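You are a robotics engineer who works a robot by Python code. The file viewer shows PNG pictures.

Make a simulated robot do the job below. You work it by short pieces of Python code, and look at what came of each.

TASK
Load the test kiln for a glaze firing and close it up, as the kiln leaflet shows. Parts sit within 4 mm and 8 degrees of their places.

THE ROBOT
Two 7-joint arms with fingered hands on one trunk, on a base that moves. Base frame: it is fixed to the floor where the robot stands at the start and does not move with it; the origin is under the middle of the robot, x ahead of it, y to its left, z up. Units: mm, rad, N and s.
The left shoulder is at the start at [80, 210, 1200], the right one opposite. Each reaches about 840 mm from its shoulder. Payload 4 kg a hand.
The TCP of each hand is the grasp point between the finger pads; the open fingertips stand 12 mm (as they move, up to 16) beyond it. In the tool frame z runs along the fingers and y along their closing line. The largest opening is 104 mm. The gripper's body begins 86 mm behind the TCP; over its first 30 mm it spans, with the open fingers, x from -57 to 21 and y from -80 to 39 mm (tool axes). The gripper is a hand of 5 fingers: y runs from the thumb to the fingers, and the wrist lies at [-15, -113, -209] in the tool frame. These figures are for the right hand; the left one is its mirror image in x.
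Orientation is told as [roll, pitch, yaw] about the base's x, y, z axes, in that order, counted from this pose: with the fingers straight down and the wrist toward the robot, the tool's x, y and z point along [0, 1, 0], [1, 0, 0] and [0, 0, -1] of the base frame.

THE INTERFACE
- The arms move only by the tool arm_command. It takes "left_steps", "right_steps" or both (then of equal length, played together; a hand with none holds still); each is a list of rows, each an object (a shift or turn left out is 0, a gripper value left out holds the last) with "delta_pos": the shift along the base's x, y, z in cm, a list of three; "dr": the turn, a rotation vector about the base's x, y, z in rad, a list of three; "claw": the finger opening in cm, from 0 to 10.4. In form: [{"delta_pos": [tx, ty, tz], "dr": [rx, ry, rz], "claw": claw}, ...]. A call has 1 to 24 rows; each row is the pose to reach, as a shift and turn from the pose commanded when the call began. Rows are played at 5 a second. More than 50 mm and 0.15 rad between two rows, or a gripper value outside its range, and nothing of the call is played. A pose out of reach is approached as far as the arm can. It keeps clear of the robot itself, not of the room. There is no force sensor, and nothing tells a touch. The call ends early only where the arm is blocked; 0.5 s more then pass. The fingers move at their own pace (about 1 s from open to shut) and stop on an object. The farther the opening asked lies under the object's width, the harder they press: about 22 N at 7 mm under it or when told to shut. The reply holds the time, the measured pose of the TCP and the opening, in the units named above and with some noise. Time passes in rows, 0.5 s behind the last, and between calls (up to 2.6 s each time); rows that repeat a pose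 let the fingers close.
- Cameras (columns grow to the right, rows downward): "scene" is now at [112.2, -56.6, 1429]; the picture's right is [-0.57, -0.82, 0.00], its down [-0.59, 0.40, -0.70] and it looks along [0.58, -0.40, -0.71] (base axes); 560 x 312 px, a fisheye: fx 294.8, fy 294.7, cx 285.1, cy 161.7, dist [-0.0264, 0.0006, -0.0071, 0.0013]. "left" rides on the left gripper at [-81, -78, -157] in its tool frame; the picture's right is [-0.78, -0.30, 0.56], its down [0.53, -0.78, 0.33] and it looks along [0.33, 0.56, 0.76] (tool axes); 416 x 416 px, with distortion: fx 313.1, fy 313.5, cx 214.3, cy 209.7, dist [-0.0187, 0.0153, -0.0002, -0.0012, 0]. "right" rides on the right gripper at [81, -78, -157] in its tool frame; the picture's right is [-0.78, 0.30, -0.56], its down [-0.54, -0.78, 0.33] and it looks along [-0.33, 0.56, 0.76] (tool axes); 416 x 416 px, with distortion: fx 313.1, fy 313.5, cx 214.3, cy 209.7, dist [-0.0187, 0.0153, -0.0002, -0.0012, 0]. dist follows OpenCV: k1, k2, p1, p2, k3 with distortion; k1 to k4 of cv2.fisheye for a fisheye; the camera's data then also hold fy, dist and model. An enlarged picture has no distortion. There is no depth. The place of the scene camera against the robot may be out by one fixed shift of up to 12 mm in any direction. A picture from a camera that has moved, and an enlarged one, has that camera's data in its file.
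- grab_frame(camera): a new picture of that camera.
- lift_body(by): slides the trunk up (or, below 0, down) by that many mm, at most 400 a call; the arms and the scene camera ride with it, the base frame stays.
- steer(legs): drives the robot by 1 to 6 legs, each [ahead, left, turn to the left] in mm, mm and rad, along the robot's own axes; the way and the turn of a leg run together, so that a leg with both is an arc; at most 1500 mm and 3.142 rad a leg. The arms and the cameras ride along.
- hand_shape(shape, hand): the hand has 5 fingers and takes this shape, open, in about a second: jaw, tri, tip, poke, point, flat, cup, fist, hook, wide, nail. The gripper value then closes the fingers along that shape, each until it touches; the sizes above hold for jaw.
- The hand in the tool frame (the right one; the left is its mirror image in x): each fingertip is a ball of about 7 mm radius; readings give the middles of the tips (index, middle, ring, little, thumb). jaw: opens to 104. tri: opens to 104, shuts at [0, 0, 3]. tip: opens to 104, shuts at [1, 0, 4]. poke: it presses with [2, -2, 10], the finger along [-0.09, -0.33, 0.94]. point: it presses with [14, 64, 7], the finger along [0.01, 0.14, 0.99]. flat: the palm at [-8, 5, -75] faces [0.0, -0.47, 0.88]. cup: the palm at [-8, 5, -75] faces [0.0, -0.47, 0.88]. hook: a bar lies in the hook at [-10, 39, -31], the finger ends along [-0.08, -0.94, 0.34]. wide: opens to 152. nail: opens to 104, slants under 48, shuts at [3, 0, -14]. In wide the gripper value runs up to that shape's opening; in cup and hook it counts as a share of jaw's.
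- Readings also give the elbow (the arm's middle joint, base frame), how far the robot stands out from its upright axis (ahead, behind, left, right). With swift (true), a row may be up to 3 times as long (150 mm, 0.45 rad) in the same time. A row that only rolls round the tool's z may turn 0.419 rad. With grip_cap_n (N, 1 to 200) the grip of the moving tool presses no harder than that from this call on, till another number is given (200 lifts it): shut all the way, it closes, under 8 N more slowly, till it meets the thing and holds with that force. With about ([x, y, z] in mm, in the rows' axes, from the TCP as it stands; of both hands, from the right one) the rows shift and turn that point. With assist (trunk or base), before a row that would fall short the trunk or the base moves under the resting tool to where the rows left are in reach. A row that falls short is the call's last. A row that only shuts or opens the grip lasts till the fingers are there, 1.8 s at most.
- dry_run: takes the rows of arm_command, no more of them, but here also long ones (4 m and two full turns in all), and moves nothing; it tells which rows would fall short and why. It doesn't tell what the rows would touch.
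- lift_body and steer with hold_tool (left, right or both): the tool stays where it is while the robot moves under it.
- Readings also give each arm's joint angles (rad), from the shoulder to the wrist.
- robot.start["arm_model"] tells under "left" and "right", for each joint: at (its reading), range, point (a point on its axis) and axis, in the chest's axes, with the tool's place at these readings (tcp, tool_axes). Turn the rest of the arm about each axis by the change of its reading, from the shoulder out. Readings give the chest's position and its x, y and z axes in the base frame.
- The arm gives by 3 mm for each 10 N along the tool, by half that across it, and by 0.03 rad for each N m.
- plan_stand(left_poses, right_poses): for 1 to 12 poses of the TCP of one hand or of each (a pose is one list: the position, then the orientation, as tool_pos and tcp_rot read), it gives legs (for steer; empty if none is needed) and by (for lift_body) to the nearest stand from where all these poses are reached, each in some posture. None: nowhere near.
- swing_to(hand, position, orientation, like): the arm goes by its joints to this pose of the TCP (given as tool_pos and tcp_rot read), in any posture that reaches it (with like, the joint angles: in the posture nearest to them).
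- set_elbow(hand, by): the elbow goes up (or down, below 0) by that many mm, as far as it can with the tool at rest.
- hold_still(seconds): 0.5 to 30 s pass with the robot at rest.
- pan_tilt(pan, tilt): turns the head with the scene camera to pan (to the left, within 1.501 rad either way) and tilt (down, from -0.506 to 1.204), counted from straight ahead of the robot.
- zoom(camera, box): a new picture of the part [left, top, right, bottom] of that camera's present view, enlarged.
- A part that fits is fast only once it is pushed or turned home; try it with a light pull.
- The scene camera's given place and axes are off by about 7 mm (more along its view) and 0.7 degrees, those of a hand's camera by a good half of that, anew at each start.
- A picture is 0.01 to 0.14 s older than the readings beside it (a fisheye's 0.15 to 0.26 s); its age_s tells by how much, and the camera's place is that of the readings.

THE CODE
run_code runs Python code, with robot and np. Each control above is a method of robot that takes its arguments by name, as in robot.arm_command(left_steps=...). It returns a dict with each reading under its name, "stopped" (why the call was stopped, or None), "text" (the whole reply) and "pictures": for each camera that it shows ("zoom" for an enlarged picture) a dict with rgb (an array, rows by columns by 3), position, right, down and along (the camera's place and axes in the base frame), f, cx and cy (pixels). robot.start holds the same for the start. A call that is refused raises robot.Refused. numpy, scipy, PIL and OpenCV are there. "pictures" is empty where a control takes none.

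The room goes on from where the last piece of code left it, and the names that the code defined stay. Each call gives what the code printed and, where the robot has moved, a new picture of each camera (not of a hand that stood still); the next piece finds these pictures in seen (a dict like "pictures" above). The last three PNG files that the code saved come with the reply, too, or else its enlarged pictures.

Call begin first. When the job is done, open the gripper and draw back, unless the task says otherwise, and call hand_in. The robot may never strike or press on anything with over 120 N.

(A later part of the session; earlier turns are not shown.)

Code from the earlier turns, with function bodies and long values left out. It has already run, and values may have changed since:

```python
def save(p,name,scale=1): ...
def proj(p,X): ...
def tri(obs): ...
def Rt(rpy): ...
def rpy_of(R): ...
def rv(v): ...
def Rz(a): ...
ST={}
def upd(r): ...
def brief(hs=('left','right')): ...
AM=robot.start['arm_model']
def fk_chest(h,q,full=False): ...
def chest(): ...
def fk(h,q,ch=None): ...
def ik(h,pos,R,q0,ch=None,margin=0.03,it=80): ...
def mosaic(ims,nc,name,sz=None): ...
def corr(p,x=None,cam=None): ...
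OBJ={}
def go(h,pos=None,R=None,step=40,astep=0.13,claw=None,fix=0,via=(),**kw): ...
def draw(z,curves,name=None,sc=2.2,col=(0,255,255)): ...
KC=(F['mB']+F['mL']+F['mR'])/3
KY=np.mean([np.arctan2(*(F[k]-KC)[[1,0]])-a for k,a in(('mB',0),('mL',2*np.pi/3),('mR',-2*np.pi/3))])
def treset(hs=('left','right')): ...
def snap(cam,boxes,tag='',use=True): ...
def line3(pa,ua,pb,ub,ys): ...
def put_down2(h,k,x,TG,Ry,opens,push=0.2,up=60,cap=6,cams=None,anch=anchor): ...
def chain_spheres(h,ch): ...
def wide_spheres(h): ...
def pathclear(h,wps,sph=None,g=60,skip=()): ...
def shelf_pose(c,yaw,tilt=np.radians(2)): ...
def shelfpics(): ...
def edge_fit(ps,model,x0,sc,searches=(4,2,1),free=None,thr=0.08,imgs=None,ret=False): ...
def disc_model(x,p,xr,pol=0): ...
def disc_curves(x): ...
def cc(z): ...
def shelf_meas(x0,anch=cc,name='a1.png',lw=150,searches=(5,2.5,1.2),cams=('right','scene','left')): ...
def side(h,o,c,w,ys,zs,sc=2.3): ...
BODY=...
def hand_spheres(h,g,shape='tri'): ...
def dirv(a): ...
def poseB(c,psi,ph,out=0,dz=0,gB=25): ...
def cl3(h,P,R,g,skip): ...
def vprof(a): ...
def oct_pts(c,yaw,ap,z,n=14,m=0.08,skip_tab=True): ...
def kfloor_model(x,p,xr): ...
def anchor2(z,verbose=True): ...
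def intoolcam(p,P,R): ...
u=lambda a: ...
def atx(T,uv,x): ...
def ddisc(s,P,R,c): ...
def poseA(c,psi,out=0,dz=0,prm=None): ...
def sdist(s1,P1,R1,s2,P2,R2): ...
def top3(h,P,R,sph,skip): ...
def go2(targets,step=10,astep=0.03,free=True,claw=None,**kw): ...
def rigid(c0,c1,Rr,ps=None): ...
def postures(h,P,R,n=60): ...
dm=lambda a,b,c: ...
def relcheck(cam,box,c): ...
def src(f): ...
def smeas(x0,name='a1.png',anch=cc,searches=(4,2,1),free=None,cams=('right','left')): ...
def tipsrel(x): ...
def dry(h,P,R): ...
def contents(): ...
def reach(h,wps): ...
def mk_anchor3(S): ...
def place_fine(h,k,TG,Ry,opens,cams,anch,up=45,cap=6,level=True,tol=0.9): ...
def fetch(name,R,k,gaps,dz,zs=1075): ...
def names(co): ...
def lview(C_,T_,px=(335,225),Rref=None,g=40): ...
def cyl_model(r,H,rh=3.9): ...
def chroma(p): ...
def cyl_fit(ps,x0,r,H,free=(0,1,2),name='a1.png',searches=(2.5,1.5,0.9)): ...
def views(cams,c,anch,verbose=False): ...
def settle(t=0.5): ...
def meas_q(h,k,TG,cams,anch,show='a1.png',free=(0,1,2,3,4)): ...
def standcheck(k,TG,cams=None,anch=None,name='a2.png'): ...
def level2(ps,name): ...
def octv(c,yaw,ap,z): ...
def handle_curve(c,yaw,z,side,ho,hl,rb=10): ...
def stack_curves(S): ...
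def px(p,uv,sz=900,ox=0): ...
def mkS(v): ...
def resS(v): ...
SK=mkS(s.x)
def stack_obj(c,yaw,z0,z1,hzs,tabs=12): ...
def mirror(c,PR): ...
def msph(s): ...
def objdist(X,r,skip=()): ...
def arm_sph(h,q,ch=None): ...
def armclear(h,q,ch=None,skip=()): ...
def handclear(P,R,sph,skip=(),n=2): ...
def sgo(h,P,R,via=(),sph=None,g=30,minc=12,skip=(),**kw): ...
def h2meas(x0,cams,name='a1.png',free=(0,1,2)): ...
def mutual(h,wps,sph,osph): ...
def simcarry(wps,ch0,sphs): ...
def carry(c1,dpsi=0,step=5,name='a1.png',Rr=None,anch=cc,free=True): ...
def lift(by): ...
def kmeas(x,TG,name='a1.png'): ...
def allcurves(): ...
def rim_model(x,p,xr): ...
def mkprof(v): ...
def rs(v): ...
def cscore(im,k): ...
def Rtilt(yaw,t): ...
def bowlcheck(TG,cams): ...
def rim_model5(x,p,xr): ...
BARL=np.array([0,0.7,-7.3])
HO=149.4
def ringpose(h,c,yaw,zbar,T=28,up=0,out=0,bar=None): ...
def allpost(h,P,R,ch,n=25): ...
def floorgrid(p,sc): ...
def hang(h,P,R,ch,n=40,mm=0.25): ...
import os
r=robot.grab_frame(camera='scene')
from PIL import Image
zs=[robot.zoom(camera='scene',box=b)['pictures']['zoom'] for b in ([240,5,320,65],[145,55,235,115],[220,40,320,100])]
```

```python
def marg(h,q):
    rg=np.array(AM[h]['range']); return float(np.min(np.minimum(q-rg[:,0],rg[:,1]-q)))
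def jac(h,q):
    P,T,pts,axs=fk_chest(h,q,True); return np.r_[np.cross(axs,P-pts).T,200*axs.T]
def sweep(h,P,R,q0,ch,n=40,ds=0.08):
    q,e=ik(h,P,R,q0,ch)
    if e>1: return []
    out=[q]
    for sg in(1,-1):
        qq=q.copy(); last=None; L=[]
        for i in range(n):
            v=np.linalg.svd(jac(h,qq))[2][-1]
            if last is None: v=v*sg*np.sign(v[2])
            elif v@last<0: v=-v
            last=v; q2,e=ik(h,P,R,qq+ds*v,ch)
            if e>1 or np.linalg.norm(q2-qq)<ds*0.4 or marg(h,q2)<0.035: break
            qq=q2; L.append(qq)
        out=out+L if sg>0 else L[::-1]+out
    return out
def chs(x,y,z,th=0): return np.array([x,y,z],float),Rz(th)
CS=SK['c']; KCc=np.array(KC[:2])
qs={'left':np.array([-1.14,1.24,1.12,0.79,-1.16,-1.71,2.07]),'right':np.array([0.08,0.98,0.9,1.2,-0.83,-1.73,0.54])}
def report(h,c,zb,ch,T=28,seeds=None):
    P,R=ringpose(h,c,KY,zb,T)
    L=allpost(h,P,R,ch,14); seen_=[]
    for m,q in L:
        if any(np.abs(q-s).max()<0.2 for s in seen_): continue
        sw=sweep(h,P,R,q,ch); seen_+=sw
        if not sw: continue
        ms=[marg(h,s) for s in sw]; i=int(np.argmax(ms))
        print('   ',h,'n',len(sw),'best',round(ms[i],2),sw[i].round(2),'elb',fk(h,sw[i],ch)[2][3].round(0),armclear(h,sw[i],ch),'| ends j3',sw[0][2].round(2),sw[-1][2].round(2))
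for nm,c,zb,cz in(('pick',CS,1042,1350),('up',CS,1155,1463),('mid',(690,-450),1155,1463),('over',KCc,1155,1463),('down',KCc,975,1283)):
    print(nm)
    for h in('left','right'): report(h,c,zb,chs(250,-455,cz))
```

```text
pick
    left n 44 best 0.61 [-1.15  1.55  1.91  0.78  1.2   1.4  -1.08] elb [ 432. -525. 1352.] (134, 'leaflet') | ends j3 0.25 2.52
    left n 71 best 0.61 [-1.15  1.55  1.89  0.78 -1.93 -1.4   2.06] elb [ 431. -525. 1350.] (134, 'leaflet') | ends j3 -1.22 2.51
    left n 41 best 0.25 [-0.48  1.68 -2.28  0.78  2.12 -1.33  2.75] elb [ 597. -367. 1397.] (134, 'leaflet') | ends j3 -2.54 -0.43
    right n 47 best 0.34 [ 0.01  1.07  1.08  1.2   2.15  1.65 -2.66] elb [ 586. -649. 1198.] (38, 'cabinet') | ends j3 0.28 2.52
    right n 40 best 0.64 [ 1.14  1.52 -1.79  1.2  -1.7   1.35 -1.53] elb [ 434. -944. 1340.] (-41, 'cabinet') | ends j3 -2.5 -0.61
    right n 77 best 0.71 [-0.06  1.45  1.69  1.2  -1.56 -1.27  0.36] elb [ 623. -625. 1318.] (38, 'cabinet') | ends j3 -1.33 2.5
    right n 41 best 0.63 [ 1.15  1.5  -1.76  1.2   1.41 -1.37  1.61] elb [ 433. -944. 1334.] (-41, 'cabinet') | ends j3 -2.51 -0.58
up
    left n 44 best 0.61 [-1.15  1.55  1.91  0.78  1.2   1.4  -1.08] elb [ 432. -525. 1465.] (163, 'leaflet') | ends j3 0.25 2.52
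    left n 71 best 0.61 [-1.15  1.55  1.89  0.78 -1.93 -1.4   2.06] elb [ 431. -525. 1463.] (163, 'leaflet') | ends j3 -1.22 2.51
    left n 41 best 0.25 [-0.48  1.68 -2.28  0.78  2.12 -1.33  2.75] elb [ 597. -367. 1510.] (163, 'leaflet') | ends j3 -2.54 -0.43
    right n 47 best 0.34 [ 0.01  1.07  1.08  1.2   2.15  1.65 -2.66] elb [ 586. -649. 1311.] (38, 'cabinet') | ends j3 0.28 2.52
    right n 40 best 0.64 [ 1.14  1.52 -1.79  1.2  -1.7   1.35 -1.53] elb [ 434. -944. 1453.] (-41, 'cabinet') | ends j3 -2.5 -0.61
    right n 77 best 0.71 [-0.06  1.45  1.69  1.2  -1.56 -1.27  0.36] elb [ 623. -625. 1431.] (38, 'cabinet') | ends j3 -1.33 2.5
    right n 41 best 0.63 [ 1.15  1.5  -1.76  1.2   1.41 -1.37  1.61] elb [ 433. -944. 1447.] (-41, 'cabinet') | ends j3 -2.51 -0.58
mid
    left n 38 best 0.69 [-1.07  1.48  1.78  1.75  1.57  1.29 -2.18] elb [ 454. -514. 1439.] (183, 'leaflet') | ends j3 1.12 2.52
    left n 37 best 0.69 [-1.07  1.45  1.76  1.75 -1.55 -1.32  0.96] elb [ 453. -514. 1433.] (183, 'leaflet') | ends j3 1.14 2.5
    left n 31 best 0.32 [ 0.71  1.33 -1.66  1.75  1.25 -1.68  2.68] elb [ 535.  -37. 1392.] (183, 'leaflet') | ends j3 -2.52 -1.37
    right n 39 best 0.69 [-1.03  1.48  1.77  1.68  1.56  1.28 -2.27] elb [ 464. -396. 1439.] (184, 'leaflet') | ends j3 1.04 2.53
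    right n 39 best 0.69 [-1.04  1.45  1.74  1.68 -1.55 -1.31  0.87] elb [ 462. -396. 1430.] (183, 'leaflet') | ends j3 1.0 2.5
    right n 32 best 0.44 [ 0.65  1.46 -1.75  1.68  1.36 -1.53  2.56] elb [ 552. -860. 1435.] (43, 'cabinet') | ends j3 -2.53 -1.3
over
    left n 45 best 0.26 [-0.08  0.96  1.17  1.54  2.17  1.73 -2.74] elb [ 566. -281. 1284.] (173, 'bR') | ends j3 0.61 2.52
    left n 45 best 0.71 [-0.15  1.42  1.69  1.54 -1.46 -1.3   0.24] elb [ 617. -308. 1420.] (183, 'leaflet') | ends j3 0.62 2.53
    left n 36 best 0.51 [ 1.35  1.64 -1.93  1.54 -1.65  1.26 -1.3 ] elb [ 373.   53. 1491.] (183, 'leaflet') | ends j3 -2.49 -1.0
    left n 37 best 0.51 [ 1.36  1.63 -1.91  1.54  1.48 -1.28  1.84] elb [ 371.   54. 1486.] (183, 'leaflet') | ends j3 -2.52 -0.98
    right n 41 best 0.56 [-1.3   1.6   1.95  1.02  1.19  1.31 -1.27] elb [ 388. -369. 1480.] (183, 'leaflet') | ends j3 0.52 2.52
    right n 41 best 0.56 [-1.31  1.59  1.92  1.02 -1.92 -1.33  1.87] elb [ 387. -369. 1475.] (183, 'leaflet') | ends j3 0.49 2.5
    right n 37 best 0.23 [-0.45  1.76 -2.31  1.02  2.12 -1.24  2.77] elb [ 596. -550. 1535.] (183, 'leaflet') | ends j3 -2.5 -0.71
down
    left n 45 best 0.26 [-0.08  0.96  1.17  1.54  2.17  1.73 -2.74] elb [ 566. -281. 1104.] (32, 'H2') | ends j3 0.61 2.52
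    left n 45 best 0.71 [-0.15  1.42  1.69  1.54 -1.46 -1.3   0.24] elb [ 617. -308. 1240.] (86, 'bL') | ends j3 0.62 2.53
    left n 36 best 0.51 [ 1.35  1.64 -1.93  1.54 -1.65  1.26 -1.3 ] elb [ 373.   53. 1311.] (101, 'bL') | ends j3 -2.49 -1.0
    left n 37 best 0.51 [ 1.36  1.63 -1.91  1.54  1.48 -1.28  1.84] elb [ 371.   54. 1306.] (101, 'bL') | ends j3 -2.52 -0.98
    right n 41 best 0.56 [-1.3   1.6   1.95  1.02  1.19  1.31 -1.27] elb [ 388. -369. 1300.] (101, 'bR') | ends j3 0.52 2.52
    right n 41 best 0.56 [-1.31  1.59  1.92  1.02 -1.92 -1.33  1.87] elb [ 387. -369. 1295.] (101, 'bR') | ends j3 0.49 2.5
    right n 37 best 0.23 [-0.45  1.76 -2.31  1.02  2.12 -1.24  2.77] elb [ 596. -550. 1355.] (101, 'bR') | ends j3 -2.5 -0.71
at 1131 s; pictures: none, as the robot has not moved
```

```python
def ringpose(h,c,yaw,zbar,T=28,up=0,out=0,bar=None,L=0,along=0):
    sd=1 if h=='left' else -1; o=dirv(yaw+sd*np.pi/2); R=rv(-dirv(yaw+np.pi/2)*np.radians(L))@Rt((0,0,yaw+sd*np.pi/2))@rv([np.radians(T),0,0])
    B=np.r_[c[0],c[1],zbar]+o*(HO+out)+dirv(yaw)*along; return B-R@(BARL if bar is None else bar)-R[:,2]*up,R
P,R=ringpose('right',CS,KY,1042,L=15); print(P,P+R@[-15,-113,-209],P+R@[81,-78,-157])
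qs={'left':np.array([-0.6,1.0,0,1.2,-1.5,-1.7,1.5]),'right':np.array([0.3,1.0,0,1.2,0,-1.7,1.0])}
def fam(h,c,zb,ch,T=28,L=15,j3s=(-1.5,-1.2,-.9,-.6,-.3,0,.3,.6,.9,1.2)):
    P,R=ringpose(h,c,KY,zb,T,L=L); L_=[q for m,q in allpost(h,P,R,ch,20) if q[5]<0 and q[1]>0]; sw=[]
    for q in L_:
        if any(np.abs(q-s).max()<0.2 for s in sw): continue
        sw+=sweep(h,P,R,q,ch)
    sw=np.array(sw); sd=-1 if h=='left' else -1
    for j3 in j3s:
        i=np.argmin(np.abs(sw[:,2]-j3))
        if abs(sw[i,2]-j3)<0.1: print('   ',h[0],sw[i].round(2),round(marg(h,sw[i]),2),fk(h,sw[i],ch)[2][3].round(0),armclear(h,sw[i],ch))
for nm,c,zb,cz in(('pick',CS,1042,1350),('mid',(700,-450),1155,1463),('over',KCc,1155,1463)):
    print(nm)
    for h in('left','right'): fam(h,c,zb,chs(250,-455,cz),j3s=(-1.5,-1.1,-.7,-.35,0,.35,.7,1.1))
```

```text
[ 741.38 -905.53 1036.09] [ 665.44 -908.63 1261.7 ] [ 774.5  -908.3  1226.33]
pick
    l [-0.41  1.12 -1.09  1.02  0.64 -1.79  2.88] 0.12 [ 578. -334. 1212.] (135, 'rings')
    l [-0.55  0.97 -0.68  1.02  0.25 -1.87  2.7 ] 0.14 [ 537. -358. 1169.] (135, 'rings')
    l [-0.7   0.91 -0.35  1.02 -0.03 -1.89  2.57] 0.12 [ 504. -382. 1151.] (133, 'rings')
    l [-0.86  0.88 -0.02  1.02 -0.3  -1.87  2.43] 0.14 [ 471. -409. 1145.] (132, 'rings')
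    l [-1.05  0.91  0.38  1.02 -0.61 -1.8   2.29] 0.21 [ 433. -443. 1152.] (132, 'rings')
    l [-1.2   0.98  0.71  1.02 -0.88 -1.7   2.19] 0.3 [ 403. -473. 1171.] (133, 'rings')
    l [-1.32  1.12  1.09  1.02 -1.2  -1.55  2.1 ] 0.46 [ 375. -505. 1211.] (135, 'rings')
    r [ 1.36  1.22 -1.49  1.43  1.05 -1.34  1.59] 0.51 [ 367. -942. 1245.] (-37, 'cabinet')
    r [ 1.27  0.94 -1.11  1.43  0.74 -1.57  1.41] 0.44 [ 380. -895. 1167.] (7, 'cabinet')
    r [ 1.07  0.75 -0.69  1.43  0.44 -1.7   1.21] 0.3 [ 410. -838. 1121.] (7, 'cabinet')
    r [ 0.86  0.67 -0.35  1.43  0.24 -1.75  1.06] 0.25 [ 435. -798. 1104.] (7, 'cabinet')
    r [ 0.63  0.65 -0.    1.43  0.04 -1.77  0.92] 0.23 [ 460. -760. 1099.] (7, 'cabinet')
    r [ 0.4   0.67  0.34  1.43 -0.15 -1.77  0.77] 0.24 [ 488. -724. 1104.] (7, 'cabinet')
    r [ 0.18  0.75  0.7   1.43 -0.37 -1.72  0.61] 0.28 [ 520. -685. 1122.] (7, 'cabinet')
    r [-0.02  0.95  1.12  1.43 -0.67 -1.6   0.4 ] 0.4 [ 565. -641. 1169.] (7, 'cabinet')
mid
    l [ 0.79  0.95 -1.5   1.92  0.68 -1.84  2.61] 0.17 [ 485.  -56. 1288.] (206, 'bL')
    l [-0.81  0.39  0.69  1.92 -0.49 -1.95  1.53] 0.06 [ 388. -326. 1180.] (224, 'H2')
    l [-1.11  0.57  1.12  1.92 -0.71 -1.82  1.34] 0.19 [ 381. -391. 1207.] (228, 'leaflet')
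    r [ 0.77  1.   -1.5   1.86  0.73 -1.75  2.48] 0.26 [ 494. -853. 1302.] (50, 'cabinet')
    r [ 0.63  0.63 -1.11  1.86  0.34 -1.95  2.13] 0.06 [ 453. -777. 1216.] (130, 'cabinet')
    r [-0.48  0.38  0.33  1.86 -0.33 -1.96  1.53] 0.05 [ 408. -614. 1178.] (181, 'rings')
    r [-0.76  0.44  0.67  1.86 -0.46 -1.91  1.4 ] 0.1 [ 402. -576. 1186.] (197, 'rings')
    r [-1.04  0.62  1.1   1.86 -0.69 -1.78  1.2 ] 0.23 [ 396. -510. 1215.] (222, 'rings')
over
    l [ 1.62  1.09 -1.5   1.73  0.92 -1.48  1.71] 0.25 [ 294.   21. 1323.] (237, 'leaflet')
    l [ 1.5   0.75 -1.11  1.73  0.6  -1.72  1.45] 0.28 [ 323.  -45. 1236.] (237, 'leaflet')
    l [ 1.25  0.55 -0.7   1.73  0.34 -1.84  1.23] 0.17 [ 361. -103. 1199.] (219, 'H2')
    l [ 1.    0.48 -0.36  1.73  0.18 -1.87  1.08] 0.13 [ 387. -137. 1188.] (189, 'H2')
    l [ 0.73  0.46 -0.01  1.73  0.04 -1.89  0.95] 0.12 [ 412. -167. 1185.] (166, 'H2')
    l [ 0.46  0.47  0.33  1.73 -0.11 -1.88  0.83] 0.12 [ 438. -196. 1188.] (150, 'H2')
    l [ 0.17  0.56  0.73  1.73 -0.3  -1.85  0.66] 0.16 [ 474. -232. 1201.] (140, 'H2')
    l [-0.05  0.73  1.09  1.73 -0.53 -1.76  0.45] 0.25 [ 520. -271. 1234.] (152, 'bR')
    r [-0.36  1.03 -1.09  1.24  0.59 -1.86  2.85] 0.15 [ 570. -590. 1302.] (179, 'rings')
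    r [-0.53  0.86 -0.69  1.24  0.22 -1.94  2.64] 0.06 [ 522. -564. 1257.] (170, 'rings')
    r [-0.7   0.79 -0.37  1.24 -0.04 -1.96  2.48] 0.05 [ 485. -540. 1239.] (189, 'rings')
    r [-0.93  0.76  0.02  1.24 -0.33 -1.93  2.31] 0.08 [ 443. -510. 1233.] (228, 'rings')
    r [-1.12  0.79  0.35  1.24 -0.57 -1.87  2.18] 0.14 [ 408. -481. 1238.] (237, 'cabinet')
    r [-1.3   0.86  0.69  1.24 -0.81 -1.77  2.06] 0.24 [ 374. -450. 1256.] (237, 'cabinet')
    r [-1.47  1.04  1.11  1.24 -1.15 -1.58  1.93] 0.39 [ 334. -408. 1304.] (237, 'cabinet')
at 1131 s; pictures: none, as the robot has not moved
```

```python
for nm,c,zb,ch in(('pick',CS,1042,chs(250,-455,1357)),('pick x235',CS,1042,chs(235,-455,1357)),('sym',KCc,1150,chs(100,-185,1465))):
    print(nm)
    for h in('left','right'): fam(h,c,zb,ch,L=0,j3s=(-1.5,-1.1,-.7,-.35,0,.35,.7,1.1,1.5))
```

```text
pick
    l [-0.39  1.37 -1.5   0.77  1.33 -1.63  2.8 ] 0.2 [ 606. -336. 1297.] (134, 'leaflet')
    l [-0.44  1.22 -1.08  0.77  0.92 -1.78  2.73] 0.23 [ 587. -344. 1245.] (134, 'leaflet')
    l [-0.53  1.11 -0.7   0.77  0.54 -1.87  2.62] 0.14 [ 559. -365. 1209.] (134, 'leaflet')
    l [-0.66  1.04 -0.33  0.77  0.19 -1.91  2.5 ] 0.09 [ 529. -390. 1190.] (134, 'leaflet')
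    l [-0.78  1.03  0.    0.77 -0.11 -1.92  2.38] 0.09 [ 502. -416. 1185.] (134, 'leaflet')
    l [-0.9   1.04  0.33  0.77 -0.41 -1.89  2.27] 0.12 [ 477. -444. 1191.] (134, 'leaflet')
    l [-1.03  1.11  0.72  0.77 -0.77 -1.82  2.16] 0.19 [ 450. -475. 1211.] (134, 'leaflet')
    l [-1.13  1.22  1.1   0.77 -1.13 -1.7   2.07] 0.3 [ 431. -502. 1246.] (134, 'leaflet')
    l [-1.17  1.38  1.52  0.77 -1.54 -1.54  2.04] 0.46 [ 423. -522. 1300.] (134, 'leaflet')
    r [ 1.15  1.3  -1.5   1.2   1.14 -1.54  1.55] 0.47 [ 426. -936. 1278.] (-33, 'cabinet')
    r [ 1.08  1.06 -1.11  1.2   0.76 -1.74  1.41] 0.27 [ 432. -899. 1205.] (15, 'cabinet')
    r [ 0.93  0.9  -0.7   1.2   0.41 -1.86  1.23] 0.15 [ 452. -851. 1159.] (25, 'cabinet')
    r [ 0.75  0.82 -0.37  1.2   0.14 -1.9   1.07] 0.11 [ 473. -810. 1140.] (30, 'cabinet')
    r [ 0.54  0.79  0.01  1.2  -0.14 -1.9   0.91] 0.11 [ 498. -766. 1133.] (35, 'cabinet')
    r [ 0.35  0.82  0.35  1.2  -0.4  -1.86  0.76] 0.15 [ 523. -726. 1139.] (39, 'cabinet')
    r [ 0.17  0.89  0.69  1.2  -0.65 -1.79  0.63] 0.22 [ 550. -690. 1158.] (38, 'cabinet')
    r [ 0.01  1.06  1.11  1.2  -1.   -1.62  0.48] 0.38 [ 585. -647. 1205.] (38, 'cabinet')
    r [-0.06  1.3   1.5   1.2  -1.36 -1.39  0.38] 0.61 [ 614. -625. 1278.] (38, 'cabinet')
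pick x235
    l [-0.41  1.37 -1.48  0.69  1.31 -1.62  2.74] 0.27 [ 589. -343. 1297.] (134, 'leaflet')
    l [-0.45  1.25 -1.1   0.69  0.94 -1.74  2.68] 0.26 [ 574. -350. 1254.] (134, 'leaflet')
    l [-0.54  1.15 -0.7   0.69  0.55 -1.83  2.58] 0.18 [ 548. -369. 1220.] (134, 'leaflet')
    l [-0.63  1.09 -0.37  0.69  0.24 -1.87  2.48] 0.14 [ 524. -390. 1203.] (134, 'leaflet')
    l [-0.76  1.07  0.01  0.69 -0.12 -1.88  2.36] 0.13 [ 495. -419. 1196.] (134, 'leaflet')
    l [-0.88  1.09  0.34  0.69 -0.43 -1.85  2.26] 0.16 [ 472. -445. 1202.] (134, 'leaflet')
    l [-0.98  1.14  0.68  0.69 -0.74 -1.79  2.17] 0.21 [ 451. -471. 1218.] (134, 'leaflet')
    l [-1.07  1.25  1.12  0.69 -1.16 -1.68  2.09] 0.33 [ 431. -500. 1255.] (134, 'leaflet')
    l [-1.11  1.38  1.49  0.69 -1.53 -1.55  2.06] 0.46 [ 425. -515. 1299.] (134, 'leaflet')
    r [ 1.1   1.32 -1.51  1.13  1.17 -1.52  1.54] 0.49 [ 425. -931. 1284.] (-28, 'cabinet')
    r [ 1.04  1.1  -1.12  1.13  0.79 -1.71  1.41] 0.3 [ 430. -899. 1214.] (15, 'cabinet')
    r [ 0.89  0.93 -0.7   1.13  0.42 -1.83  1.23] 0.18 [ 449. -851. 1167.] (25, 'cabinet')
    r [ 0.71  0.85 -0.33  1.13  0.12 -1.87  1.07] 0.13 [ 470. -807. 1147.] (30, 'cabinet')
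    r [ 0.53  0.83  0.    1.13 -0.14 -1.87  0.93] 0.14 [ 492. -768. 1141.] (35, 'cabinet')
    r [ 0.34  0.86  0.35  1.13 -0.4  -1.83  0.79] 0.17 [ 516. -729. 1147.] (39, 'cabinet')
    r [ 0.16  0.94  0.73  1.13 -0.69 -1.75  0.65] 0.26 [ 545. -688. 1169.] (38, 'cabinet')
    r [ 0.03  1.09  1.1   1.13 -1.01 -1.61  0.52] 0.4 [ 574. -652. 1211.] (38, 'cabinet')
    r [-0.04  1.32  1.5   1.13 -1.38 -1.39  0.43] 0.62 [ 601. -631. 1281.] (38, 'cabinet')
sym
    l [ 0.51  1.32 -1.51  1.16  1.2  -1.63  2.28] 0.37 [ 421.  186. 1389.] (182, 'leaflet')
    l [ 0.45  1.09 -1.12  1.16  0.81 -1.83  2.16] 0.18 [ 406.  156. 1319.] (182, 'leaflet')
    l [ 0.3   0.92 -0.72  1.16  0.43 -1.96  1.97] 0.05 [ 393.  106. 1272.] (182, 'leaflet')
    l [-0.27  0.84  0.33  1.16 -0.44 -1.95  1.5 ] 0.05 [ 378.  -34. 1250.] (182, 'leaflet')
    l [-0.46  0.92  0.71  1.16 -0.74 -1.86  1.35] 0.15 [ 378.  -86. 1272.] (182, 'leaflet')
    l [-0.6   1.07  1.08  1.16 -1.06 -1.71  1.23] 0.3 [ 381. -133. 1313.] (182, 'leaflet')
    l [-0.67  1.3   1.48  1.16 -1.43 -1.49  1.16] 0.52 [ 391. -168. 1383.] (182, 'leaflet')
    r [ 0.32  1.32 -1.48  1.02  1.19 -1.61  2.2 ] 0.39 [ 447. -503. 1392.] (182, 'leaflet')
    r [ 0.27  1.15 -1.12  1.02  0.84 -1.77  2.1 ] 0.24 [ 433. -482. 1335.] (182, 'leaflet')
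    r [ 0.13  0.99 -0.71  1.02  0.45 -1.89  1.94] 0.12 [ 416. -438. 1290.] (182, 'leaflet')
    r [-0.03  0.92 -0.33  1.02  0.12 -1.93  1.78] 0.08 [ 404. -392. 1268.] (182, 'leaflet')
    r [-0.19  0.89 -0.    1.02 -0.16 -1.93  1.65] 0.08 [ 395. -351. 1263.] (182, 'leaflet')
    r [-0.35  0.91  0.33  1.02 -0.44 -1.89  1.52] 0.12 [ 387. -309. 1268.] (182, 'leaflet')
    r [-0.52  0.99  0.71  1.02 -0.76 -1.8   1.38] 0.21 [ 382. -261. 1290.] (182, 'leaflet')
at 1131 s; pictures: none, as the robot has not moved
```

```python
lift(138); brief()
chn=chest(); print(chn[0])
off=chn[0]-np.array([250,-455,1357.])
Qg={'left':np.array([-0.42,1.3,-1.3,0.77,1.12,-1.7,2.77]),'right':np.array([0.75,0.82,-0.37,1.2,0.14,-1.9,1.07])}
TG={}
for h in('left','right'):
    P,R=ringpose(h,CS+off[:2],SK['yaw'],1042+off[2]); TG[h]=(P,R); q1,e=ik(h,P,R,Qg[h]); q0=np.array(ST[h+'_joint angles']); print(h,P,rpy_of(R),q1.round(2),e)
    for t in np.linspace(0,1,9):
        q=q0+(q1-q0)*t; Pp,Rp,pts=fk(h,q); print('  ',Pp.round(0),pts[3].round(0),armclear(h,q),handclear(Pp,Rp,hand_spheres(h,40)))
```

```text
left after lift off [ 0.11 -0.27  1.2 ]
right after lift off [ 0.69 -0.9  -0.17]
left [601.5, -289.4, 1297.9] [0.005, -0.352, -0.301] gap 40.5 q [-0.017, 0.449, -0.527, 2.3, -0.049, -1.726, 0.284] elb [362.9, -115.2, 1182.2]
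right [523.3, -530.0, 1227.5] [0.005, -0.096, 0.198] gap 17.3 q [1.531, 0.988, -1.649, 2.503, 0.681, -1.395, 0.651] elb [239.0, -793.6, 1295.5]
t 1133.1 base [171.9, -332.8, -0.004] chest [172.4, -333.5, 1460.1] stopped None
[ 172.4 -333.5 1460.1]
left [ 643.24 -494.04 1138.98] [0.   0.49 1.64] [-0.4   1.29 -1.3   0.78  1.13 -1.71  2.78] 0.07654888998106231
   [ 600. -287. 1298.] [ 365. -114. 1182.] (208, 'H2') [(224, 'bR'), (236, 'H2')]
   [ 596. -361. 1271.] [ 394. -120. 1197.] (189, 'H2') [(231, 'leaflet'), (236, 'bR')]
   [ 583. -419. 1242.] [ 422. -128. 1214.] (177, 'H2') [(229, 'leaflet'), (240, 'bR')]
   [ 571. -461. 1213.] [ 447. -139. 1234.] (173, 'H2') [(220, 'rings'), (229, 'leaflet')]
   [ 564. -489. 1184.] [ 470. -152. 1258.] (178, 'H2') [(187, 'rings'), (229, 'leaflet')]
   [ 568. -503. 1160.] [ 488. -167. 1283.] (191, 'H2') [(164, 'rings'), (225, 'leaflet')]
   [ 583. -508. 1142.] [ 503. -183. 1311.] (211, 'bR') [(150, 'rings'), (213, 'leaflet')]
   [ 609. -504. 1134.] [ 514. -200. 1341.] (231, 'bR') [(145, 'rings'), (175, 'leaflet')]
   [ 643. -494. 1139.] [ 521. -216. 1373.] (229, 'leaflet') [(134, 'rings'), (141, 'leaflet')]
right [ 662.97 -784.08 1138.98] [ 0.    0.49 -1.5 ] [ 0.75  0.82 -0.37  1.19  0.14 -1.9   1.07] 0.008778710275335656
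   [ 521. -528. 1228.] [ 239. -794. 1297.] (109, 'cabinet') [(208, 'rings'), (300, 'leaflet')]
   [ 579. -579. 1237.] [ 263. -788. 1289.] (115, 'cabinet') [(167, 'rings'), (253, 'leaflet')]
   [ 624. -631. 1247.] [ 286. -780. 1282.] (123, 'cabinet') [(158, 'rings'), (219, 'leaflet')]
   [ 656. -680. 1254.] [ 308. -770. 1274.] (133, 'cabinet') [(156, 'rings'), (194, 'leaflet')]
   [ 676. -723. 1252.] [ 329. -757. 1267.] (146, 'cabinet') [(156, 'rings'), (177, 'cabinet')]
   [ 685. -758. 1239.] [ 349. -743. 1261.] (160, 'cabinet') [(139, 'cabinet'), (151, 'rings')]
   [ 685. -782. 1214.] [ 366. -726. 1254.] (177, 'cabinet') [(112, 'cabinet'), (119, 'rings')]
   [ 677. -791. 1180.] [ 382. -708. 1248.] (153, 'cabinet') [(78, 'rings'), (100, 'cabinet')]
   [ 663. -784. 1139.] [ 396. -688. 1243.] (132, 'cabinet') [(37, 'rings'), (112, 'cabinet')]
at 1133 s; pictures: scene, right, left
```

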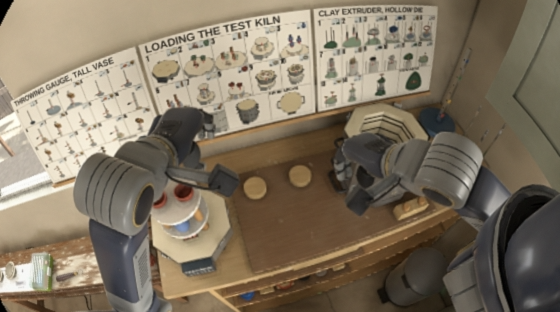

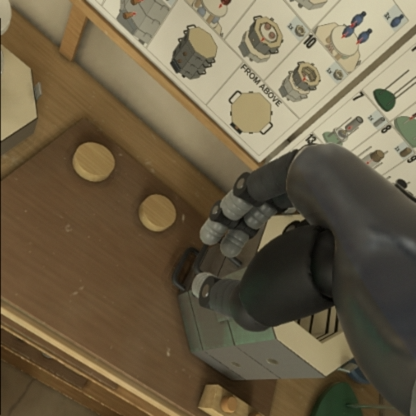

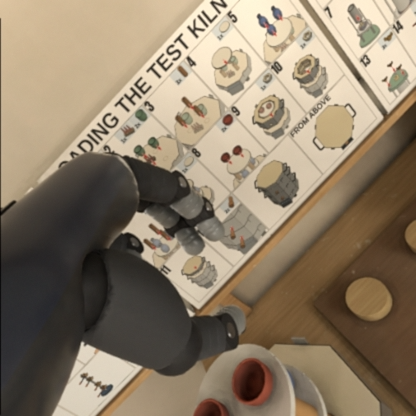

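```python
def swing(h,P,R,q):
    q1,e=ik(h,P,R,q); assert e<1,e
    r=upd(robot.swing_to(hand=h,position=[float(x) for x in P],orientation=[float(x) for x in rpy_of(R)],like=[float(x) for x in q1])); treset((h,)); print(h,'want',q1.round(2)); brief((h,)); assert not r['stopped']
swing('right',TG['right'][0]+[0,0,25],TG['right'][1],np.array([0.9,0.9,-0.6,1.2,0.35,-1.88,1.2]))
swing('left',TG['left'][0]+[0,0,25],TG['left'][1],Qg['left'])
```

```text
right want [ 0.88  0.92 -0.61  1.21  0.36 -1.93  1.19]
right [662.6, -784.4, 1165.0] [-0.006, 0.487, -1.505] gap 17.3 q [0.894, 0.92, -0.635, 1.232, 0.377, -1.936, 1.201] elb [380.8, -730.4, 1267.5]
t 1136.3 base [171.9, -332.8, -0.004] chest [173.0, -332.9, 1463.0] stopped None
left want [-0.4   1.33 -1.28  0.8   1.14 -1.75  2.79]
left [643.9, -496.0, 1164.2] [0.003, 0.49, 1.645] gap 40.5 q [-0.389, 1.292, -1.203, 0.836, 1.065, -1.787, 2.791] elb [525.4, -213.4, 1374.8]
t 1139.6 base [171.9, -332.8, -0.004] chest [174.1, -335.1, 1461.8] stopped None
at 1140 s; pictures: scene, right, left
```

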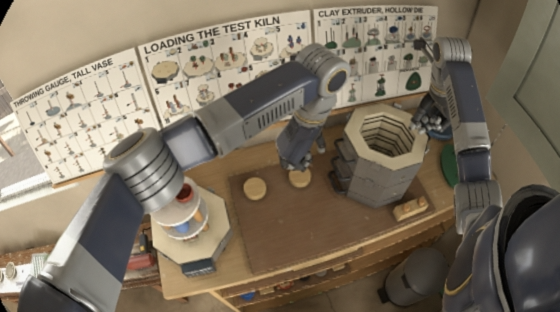

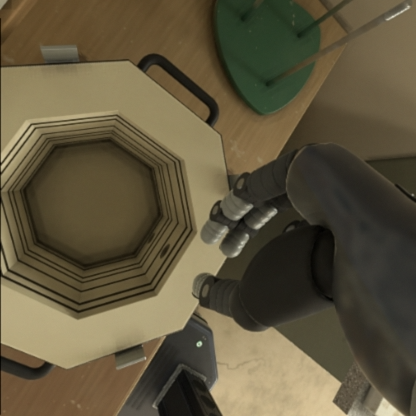

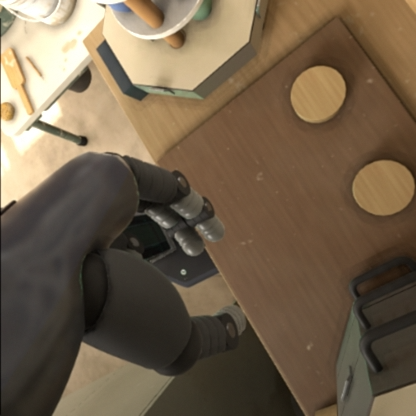

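```python
settle()
zR0=snap('right',[[0,0,416,416]])[0]
upd(robot.pan_tilt(pan=-0.9,tilt=0.7)); settle()
pc0=corr(robot.grab_frame(camera='scene')['pictures']['scene'],cam='scene'); pc0['corrd']=1
cab=[np.array([[240,-965,1255],[660,-965,1255],[660,-965,1700]]),np.array([[660,-965,1255],[660,-1300,1255]])]
cab=[np.array([a+(b-a)*t for a,b in zip(c[:-1],c[1:]) for t in np.linspace(0,1,12)]) for c in cab]
draw(pc0,cab,'a1.png',sc=3)
draw(zR0,stack_curves(SK),'a2.png',sc=1.8)
```

```text
at 1142 s; pictures: scene, a1.png, a2.png
```

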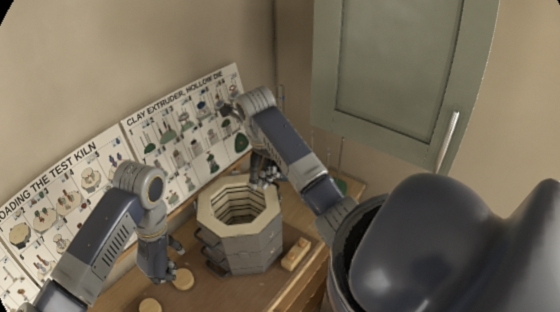

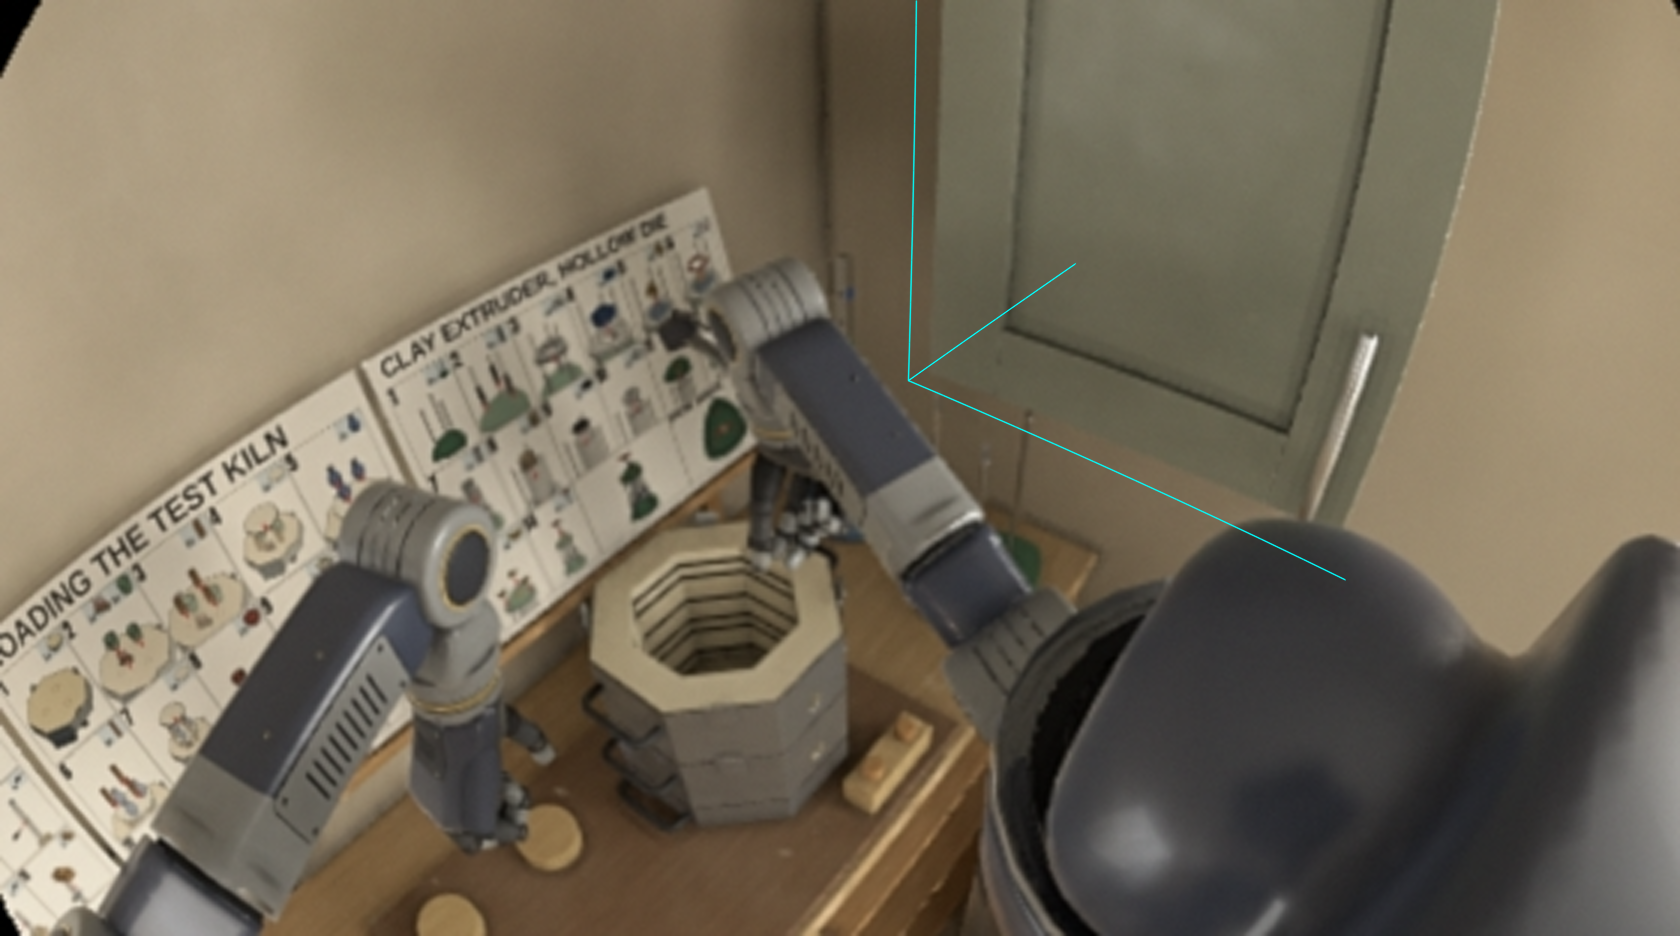

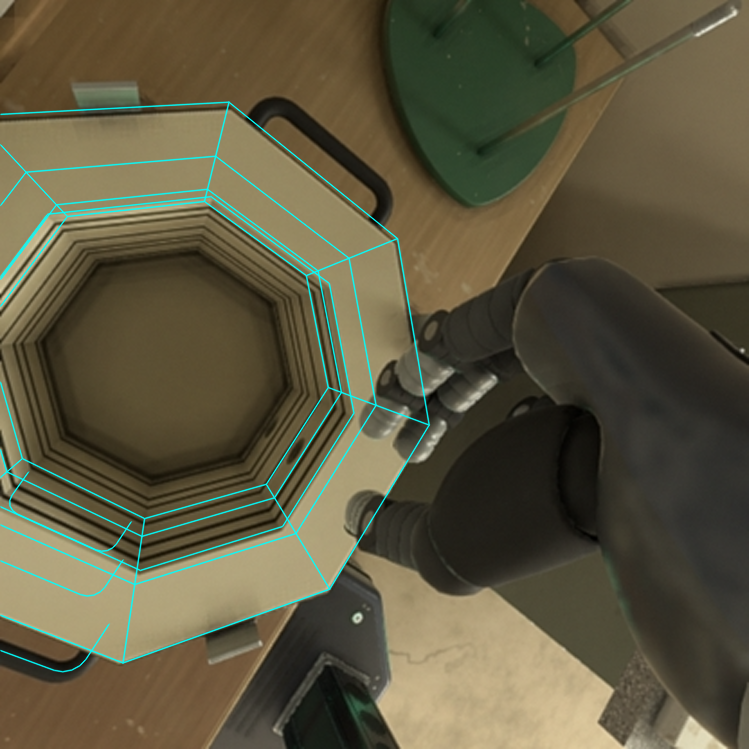

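```python
zc0=cc(snap('scene',[[285,98,335,148]])[0])
swing('right',TG['right'][0]+[0,0,10],TG['right'][1],np.array([0.54,0.8,0.0,1.2,-0.14,-1.9,0.91]))
go('left',TG['left'][0]+[0,0,10],TG['left'][1])
r=upd(robot.steer(legs=[[0,-122,0]])); treset(); brief()
settle()
p=corr(robot.grab_frame(camera='scene')['pictures']['scene'],cam='scene'); u,v=proj(p,[640,-985,1265])
zc1=cc(snap('scene',[[u-25,v-25,int(u-25)+50,int(v-25)+50]])[0])
mosaic([zc0,zc1],2,'a1.png'); print(zc0['rgb'].shape)
for h in('left','right'): print(armclear(h,np.array(ST[h+'_joint angles'])))
```

```text
right want [ 0.54  0.8   0.    1.21 -0.14 -1.92  0.9 ]
right [663.0, -784.0, 1150.0] [0.002, 0.489, -1.502] gap 17.3 q [0.543, 0.798, 0.0, 1.232, -0.136, -1.934, 0.906] elb [422.7, -646.7, 1237.4]
t 1143.7 base [171.9, -332.8, -0.004] chest [174.4, -334.8, 1461.4] stopped None
note left reading off by [-0.34  3.84  0.72] [ 2.97 -4.24 -7.41]
left [644.1, -614.0, 1149.1] [-0.003, 0.486, 1.633] gap 40.5 q [-0.382, 1.264, -1.211, 0.845, 1.044, -1.768, 2.784] elb [518.7, -334.2, 1363.9]
right [663.3, -907.7, 1149.4] [0.001, 0.492, -1.5] gap 17.3 q [0.545, 0.798, -0.002, 1.234, -0.134, -1.934, 0.908] elb [421.6, -769.4, 1237.7]
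t 1146.9 base [170.5, -454.1, 0.006] chest [173.2, -459.0, 1461.2] stopped None
(560, 560, 3)
(243, 'leaflet')
(13, 'cabinet')
at 1147 s; pictures: scene, right, left, a1.png
```

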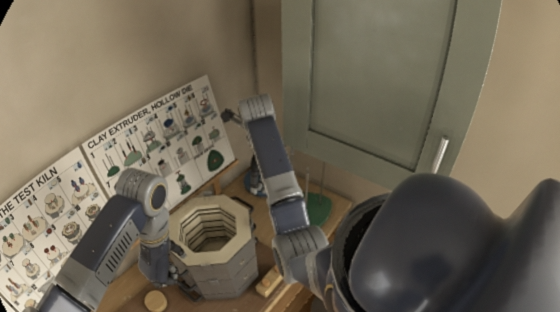

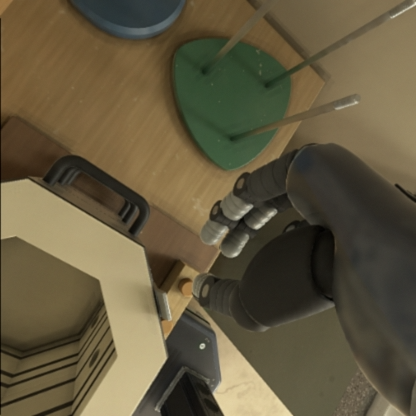

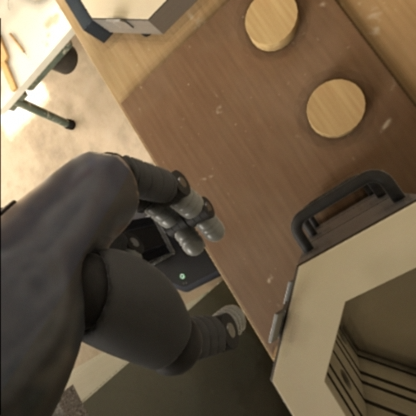

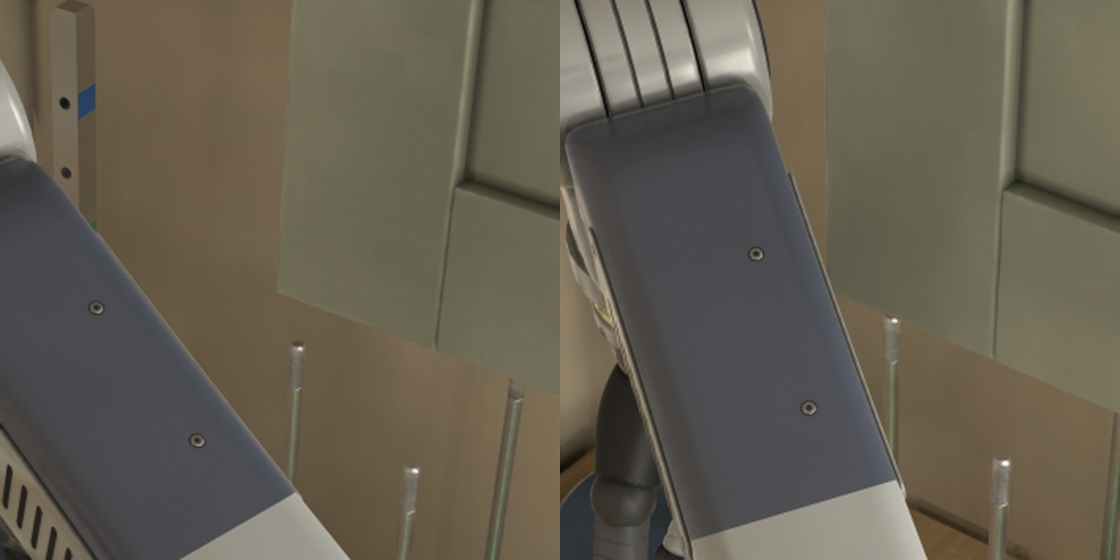

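```python
for nm,a,b in(('panel',(458,186),(446,187)),('joint',(436,349),(434,357)),('corner',(278,291),(267,287)),('rod1',(298,343),(332,319)),('rod2',(411,468),(442,459))):
    print(nm,tri([(zc0,a),(zc1,b)]))
```

```text
panel (array([  586.09, -1004.73,  1316.36]), [0.1, 0.1])
joint (array([  587.36, -1004.52,  1245.84]), [0.1, 0.1])
corner (array([ 655.47, -996.44, 1248.99]), [0.1, 0.1])
rod1 (array([  726.7 , -1124.34,  1126.55]), [1.3, 1.3])
rod2 (array([  639.06, -1089.25,  1113.94]), [0.4, 0.4])
at 1147 s; pictures: none, as the robot has not moved
```

```python
r=upd(robot.steer(legs=[[76,0,0]])); settle(); treset(); brief()
zL=cc(snap('left',[[0,0,416,416]])[0]); zR=cc(snap('right',[[0,0,416,416]])[0])
def ring_curves(c,yaw,zt,zbar,Rr=None,hl=None,ho=None):
    cur=[octv(c,yaw,120,zt),octv(c,yaw,80,zt)]+[handle_curve(c,yaw,zbar,s,ho or HO,hl or 39.7) for s in(1,-1)]
    return cur
mosaic([draw(z,ring_curves(SK['c'],SK['yaw'],SK['z2'],SK['hz'][2]),sc=2.2) for z in(zL,zR)],2,'a1.png')
```

```text
left [711.4, -611.7, 1148.8] [-0.003, 0.487, 1.635] gap 40.5 q [-0.386, 1.265, -1.21, 0.84, 1.045, -1.766, 2.784] elb [587.8, -332.0, 1362.3]
right [731.3, -905.7, 1148.9] [0.001, 0.489, -1.5] gap 17.3 q [0.545, 0.799, -0.002, 1.232, -0.134, -1.932, 0.906] elb [492.0, -764.0, 1236.1]
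t 1151.9 base [239.6, -452.6, -0.0] chest [241.3, -455.5, 1462.7] stopped None
at 1152 s; pictures: scene, right, left, a1.png
```

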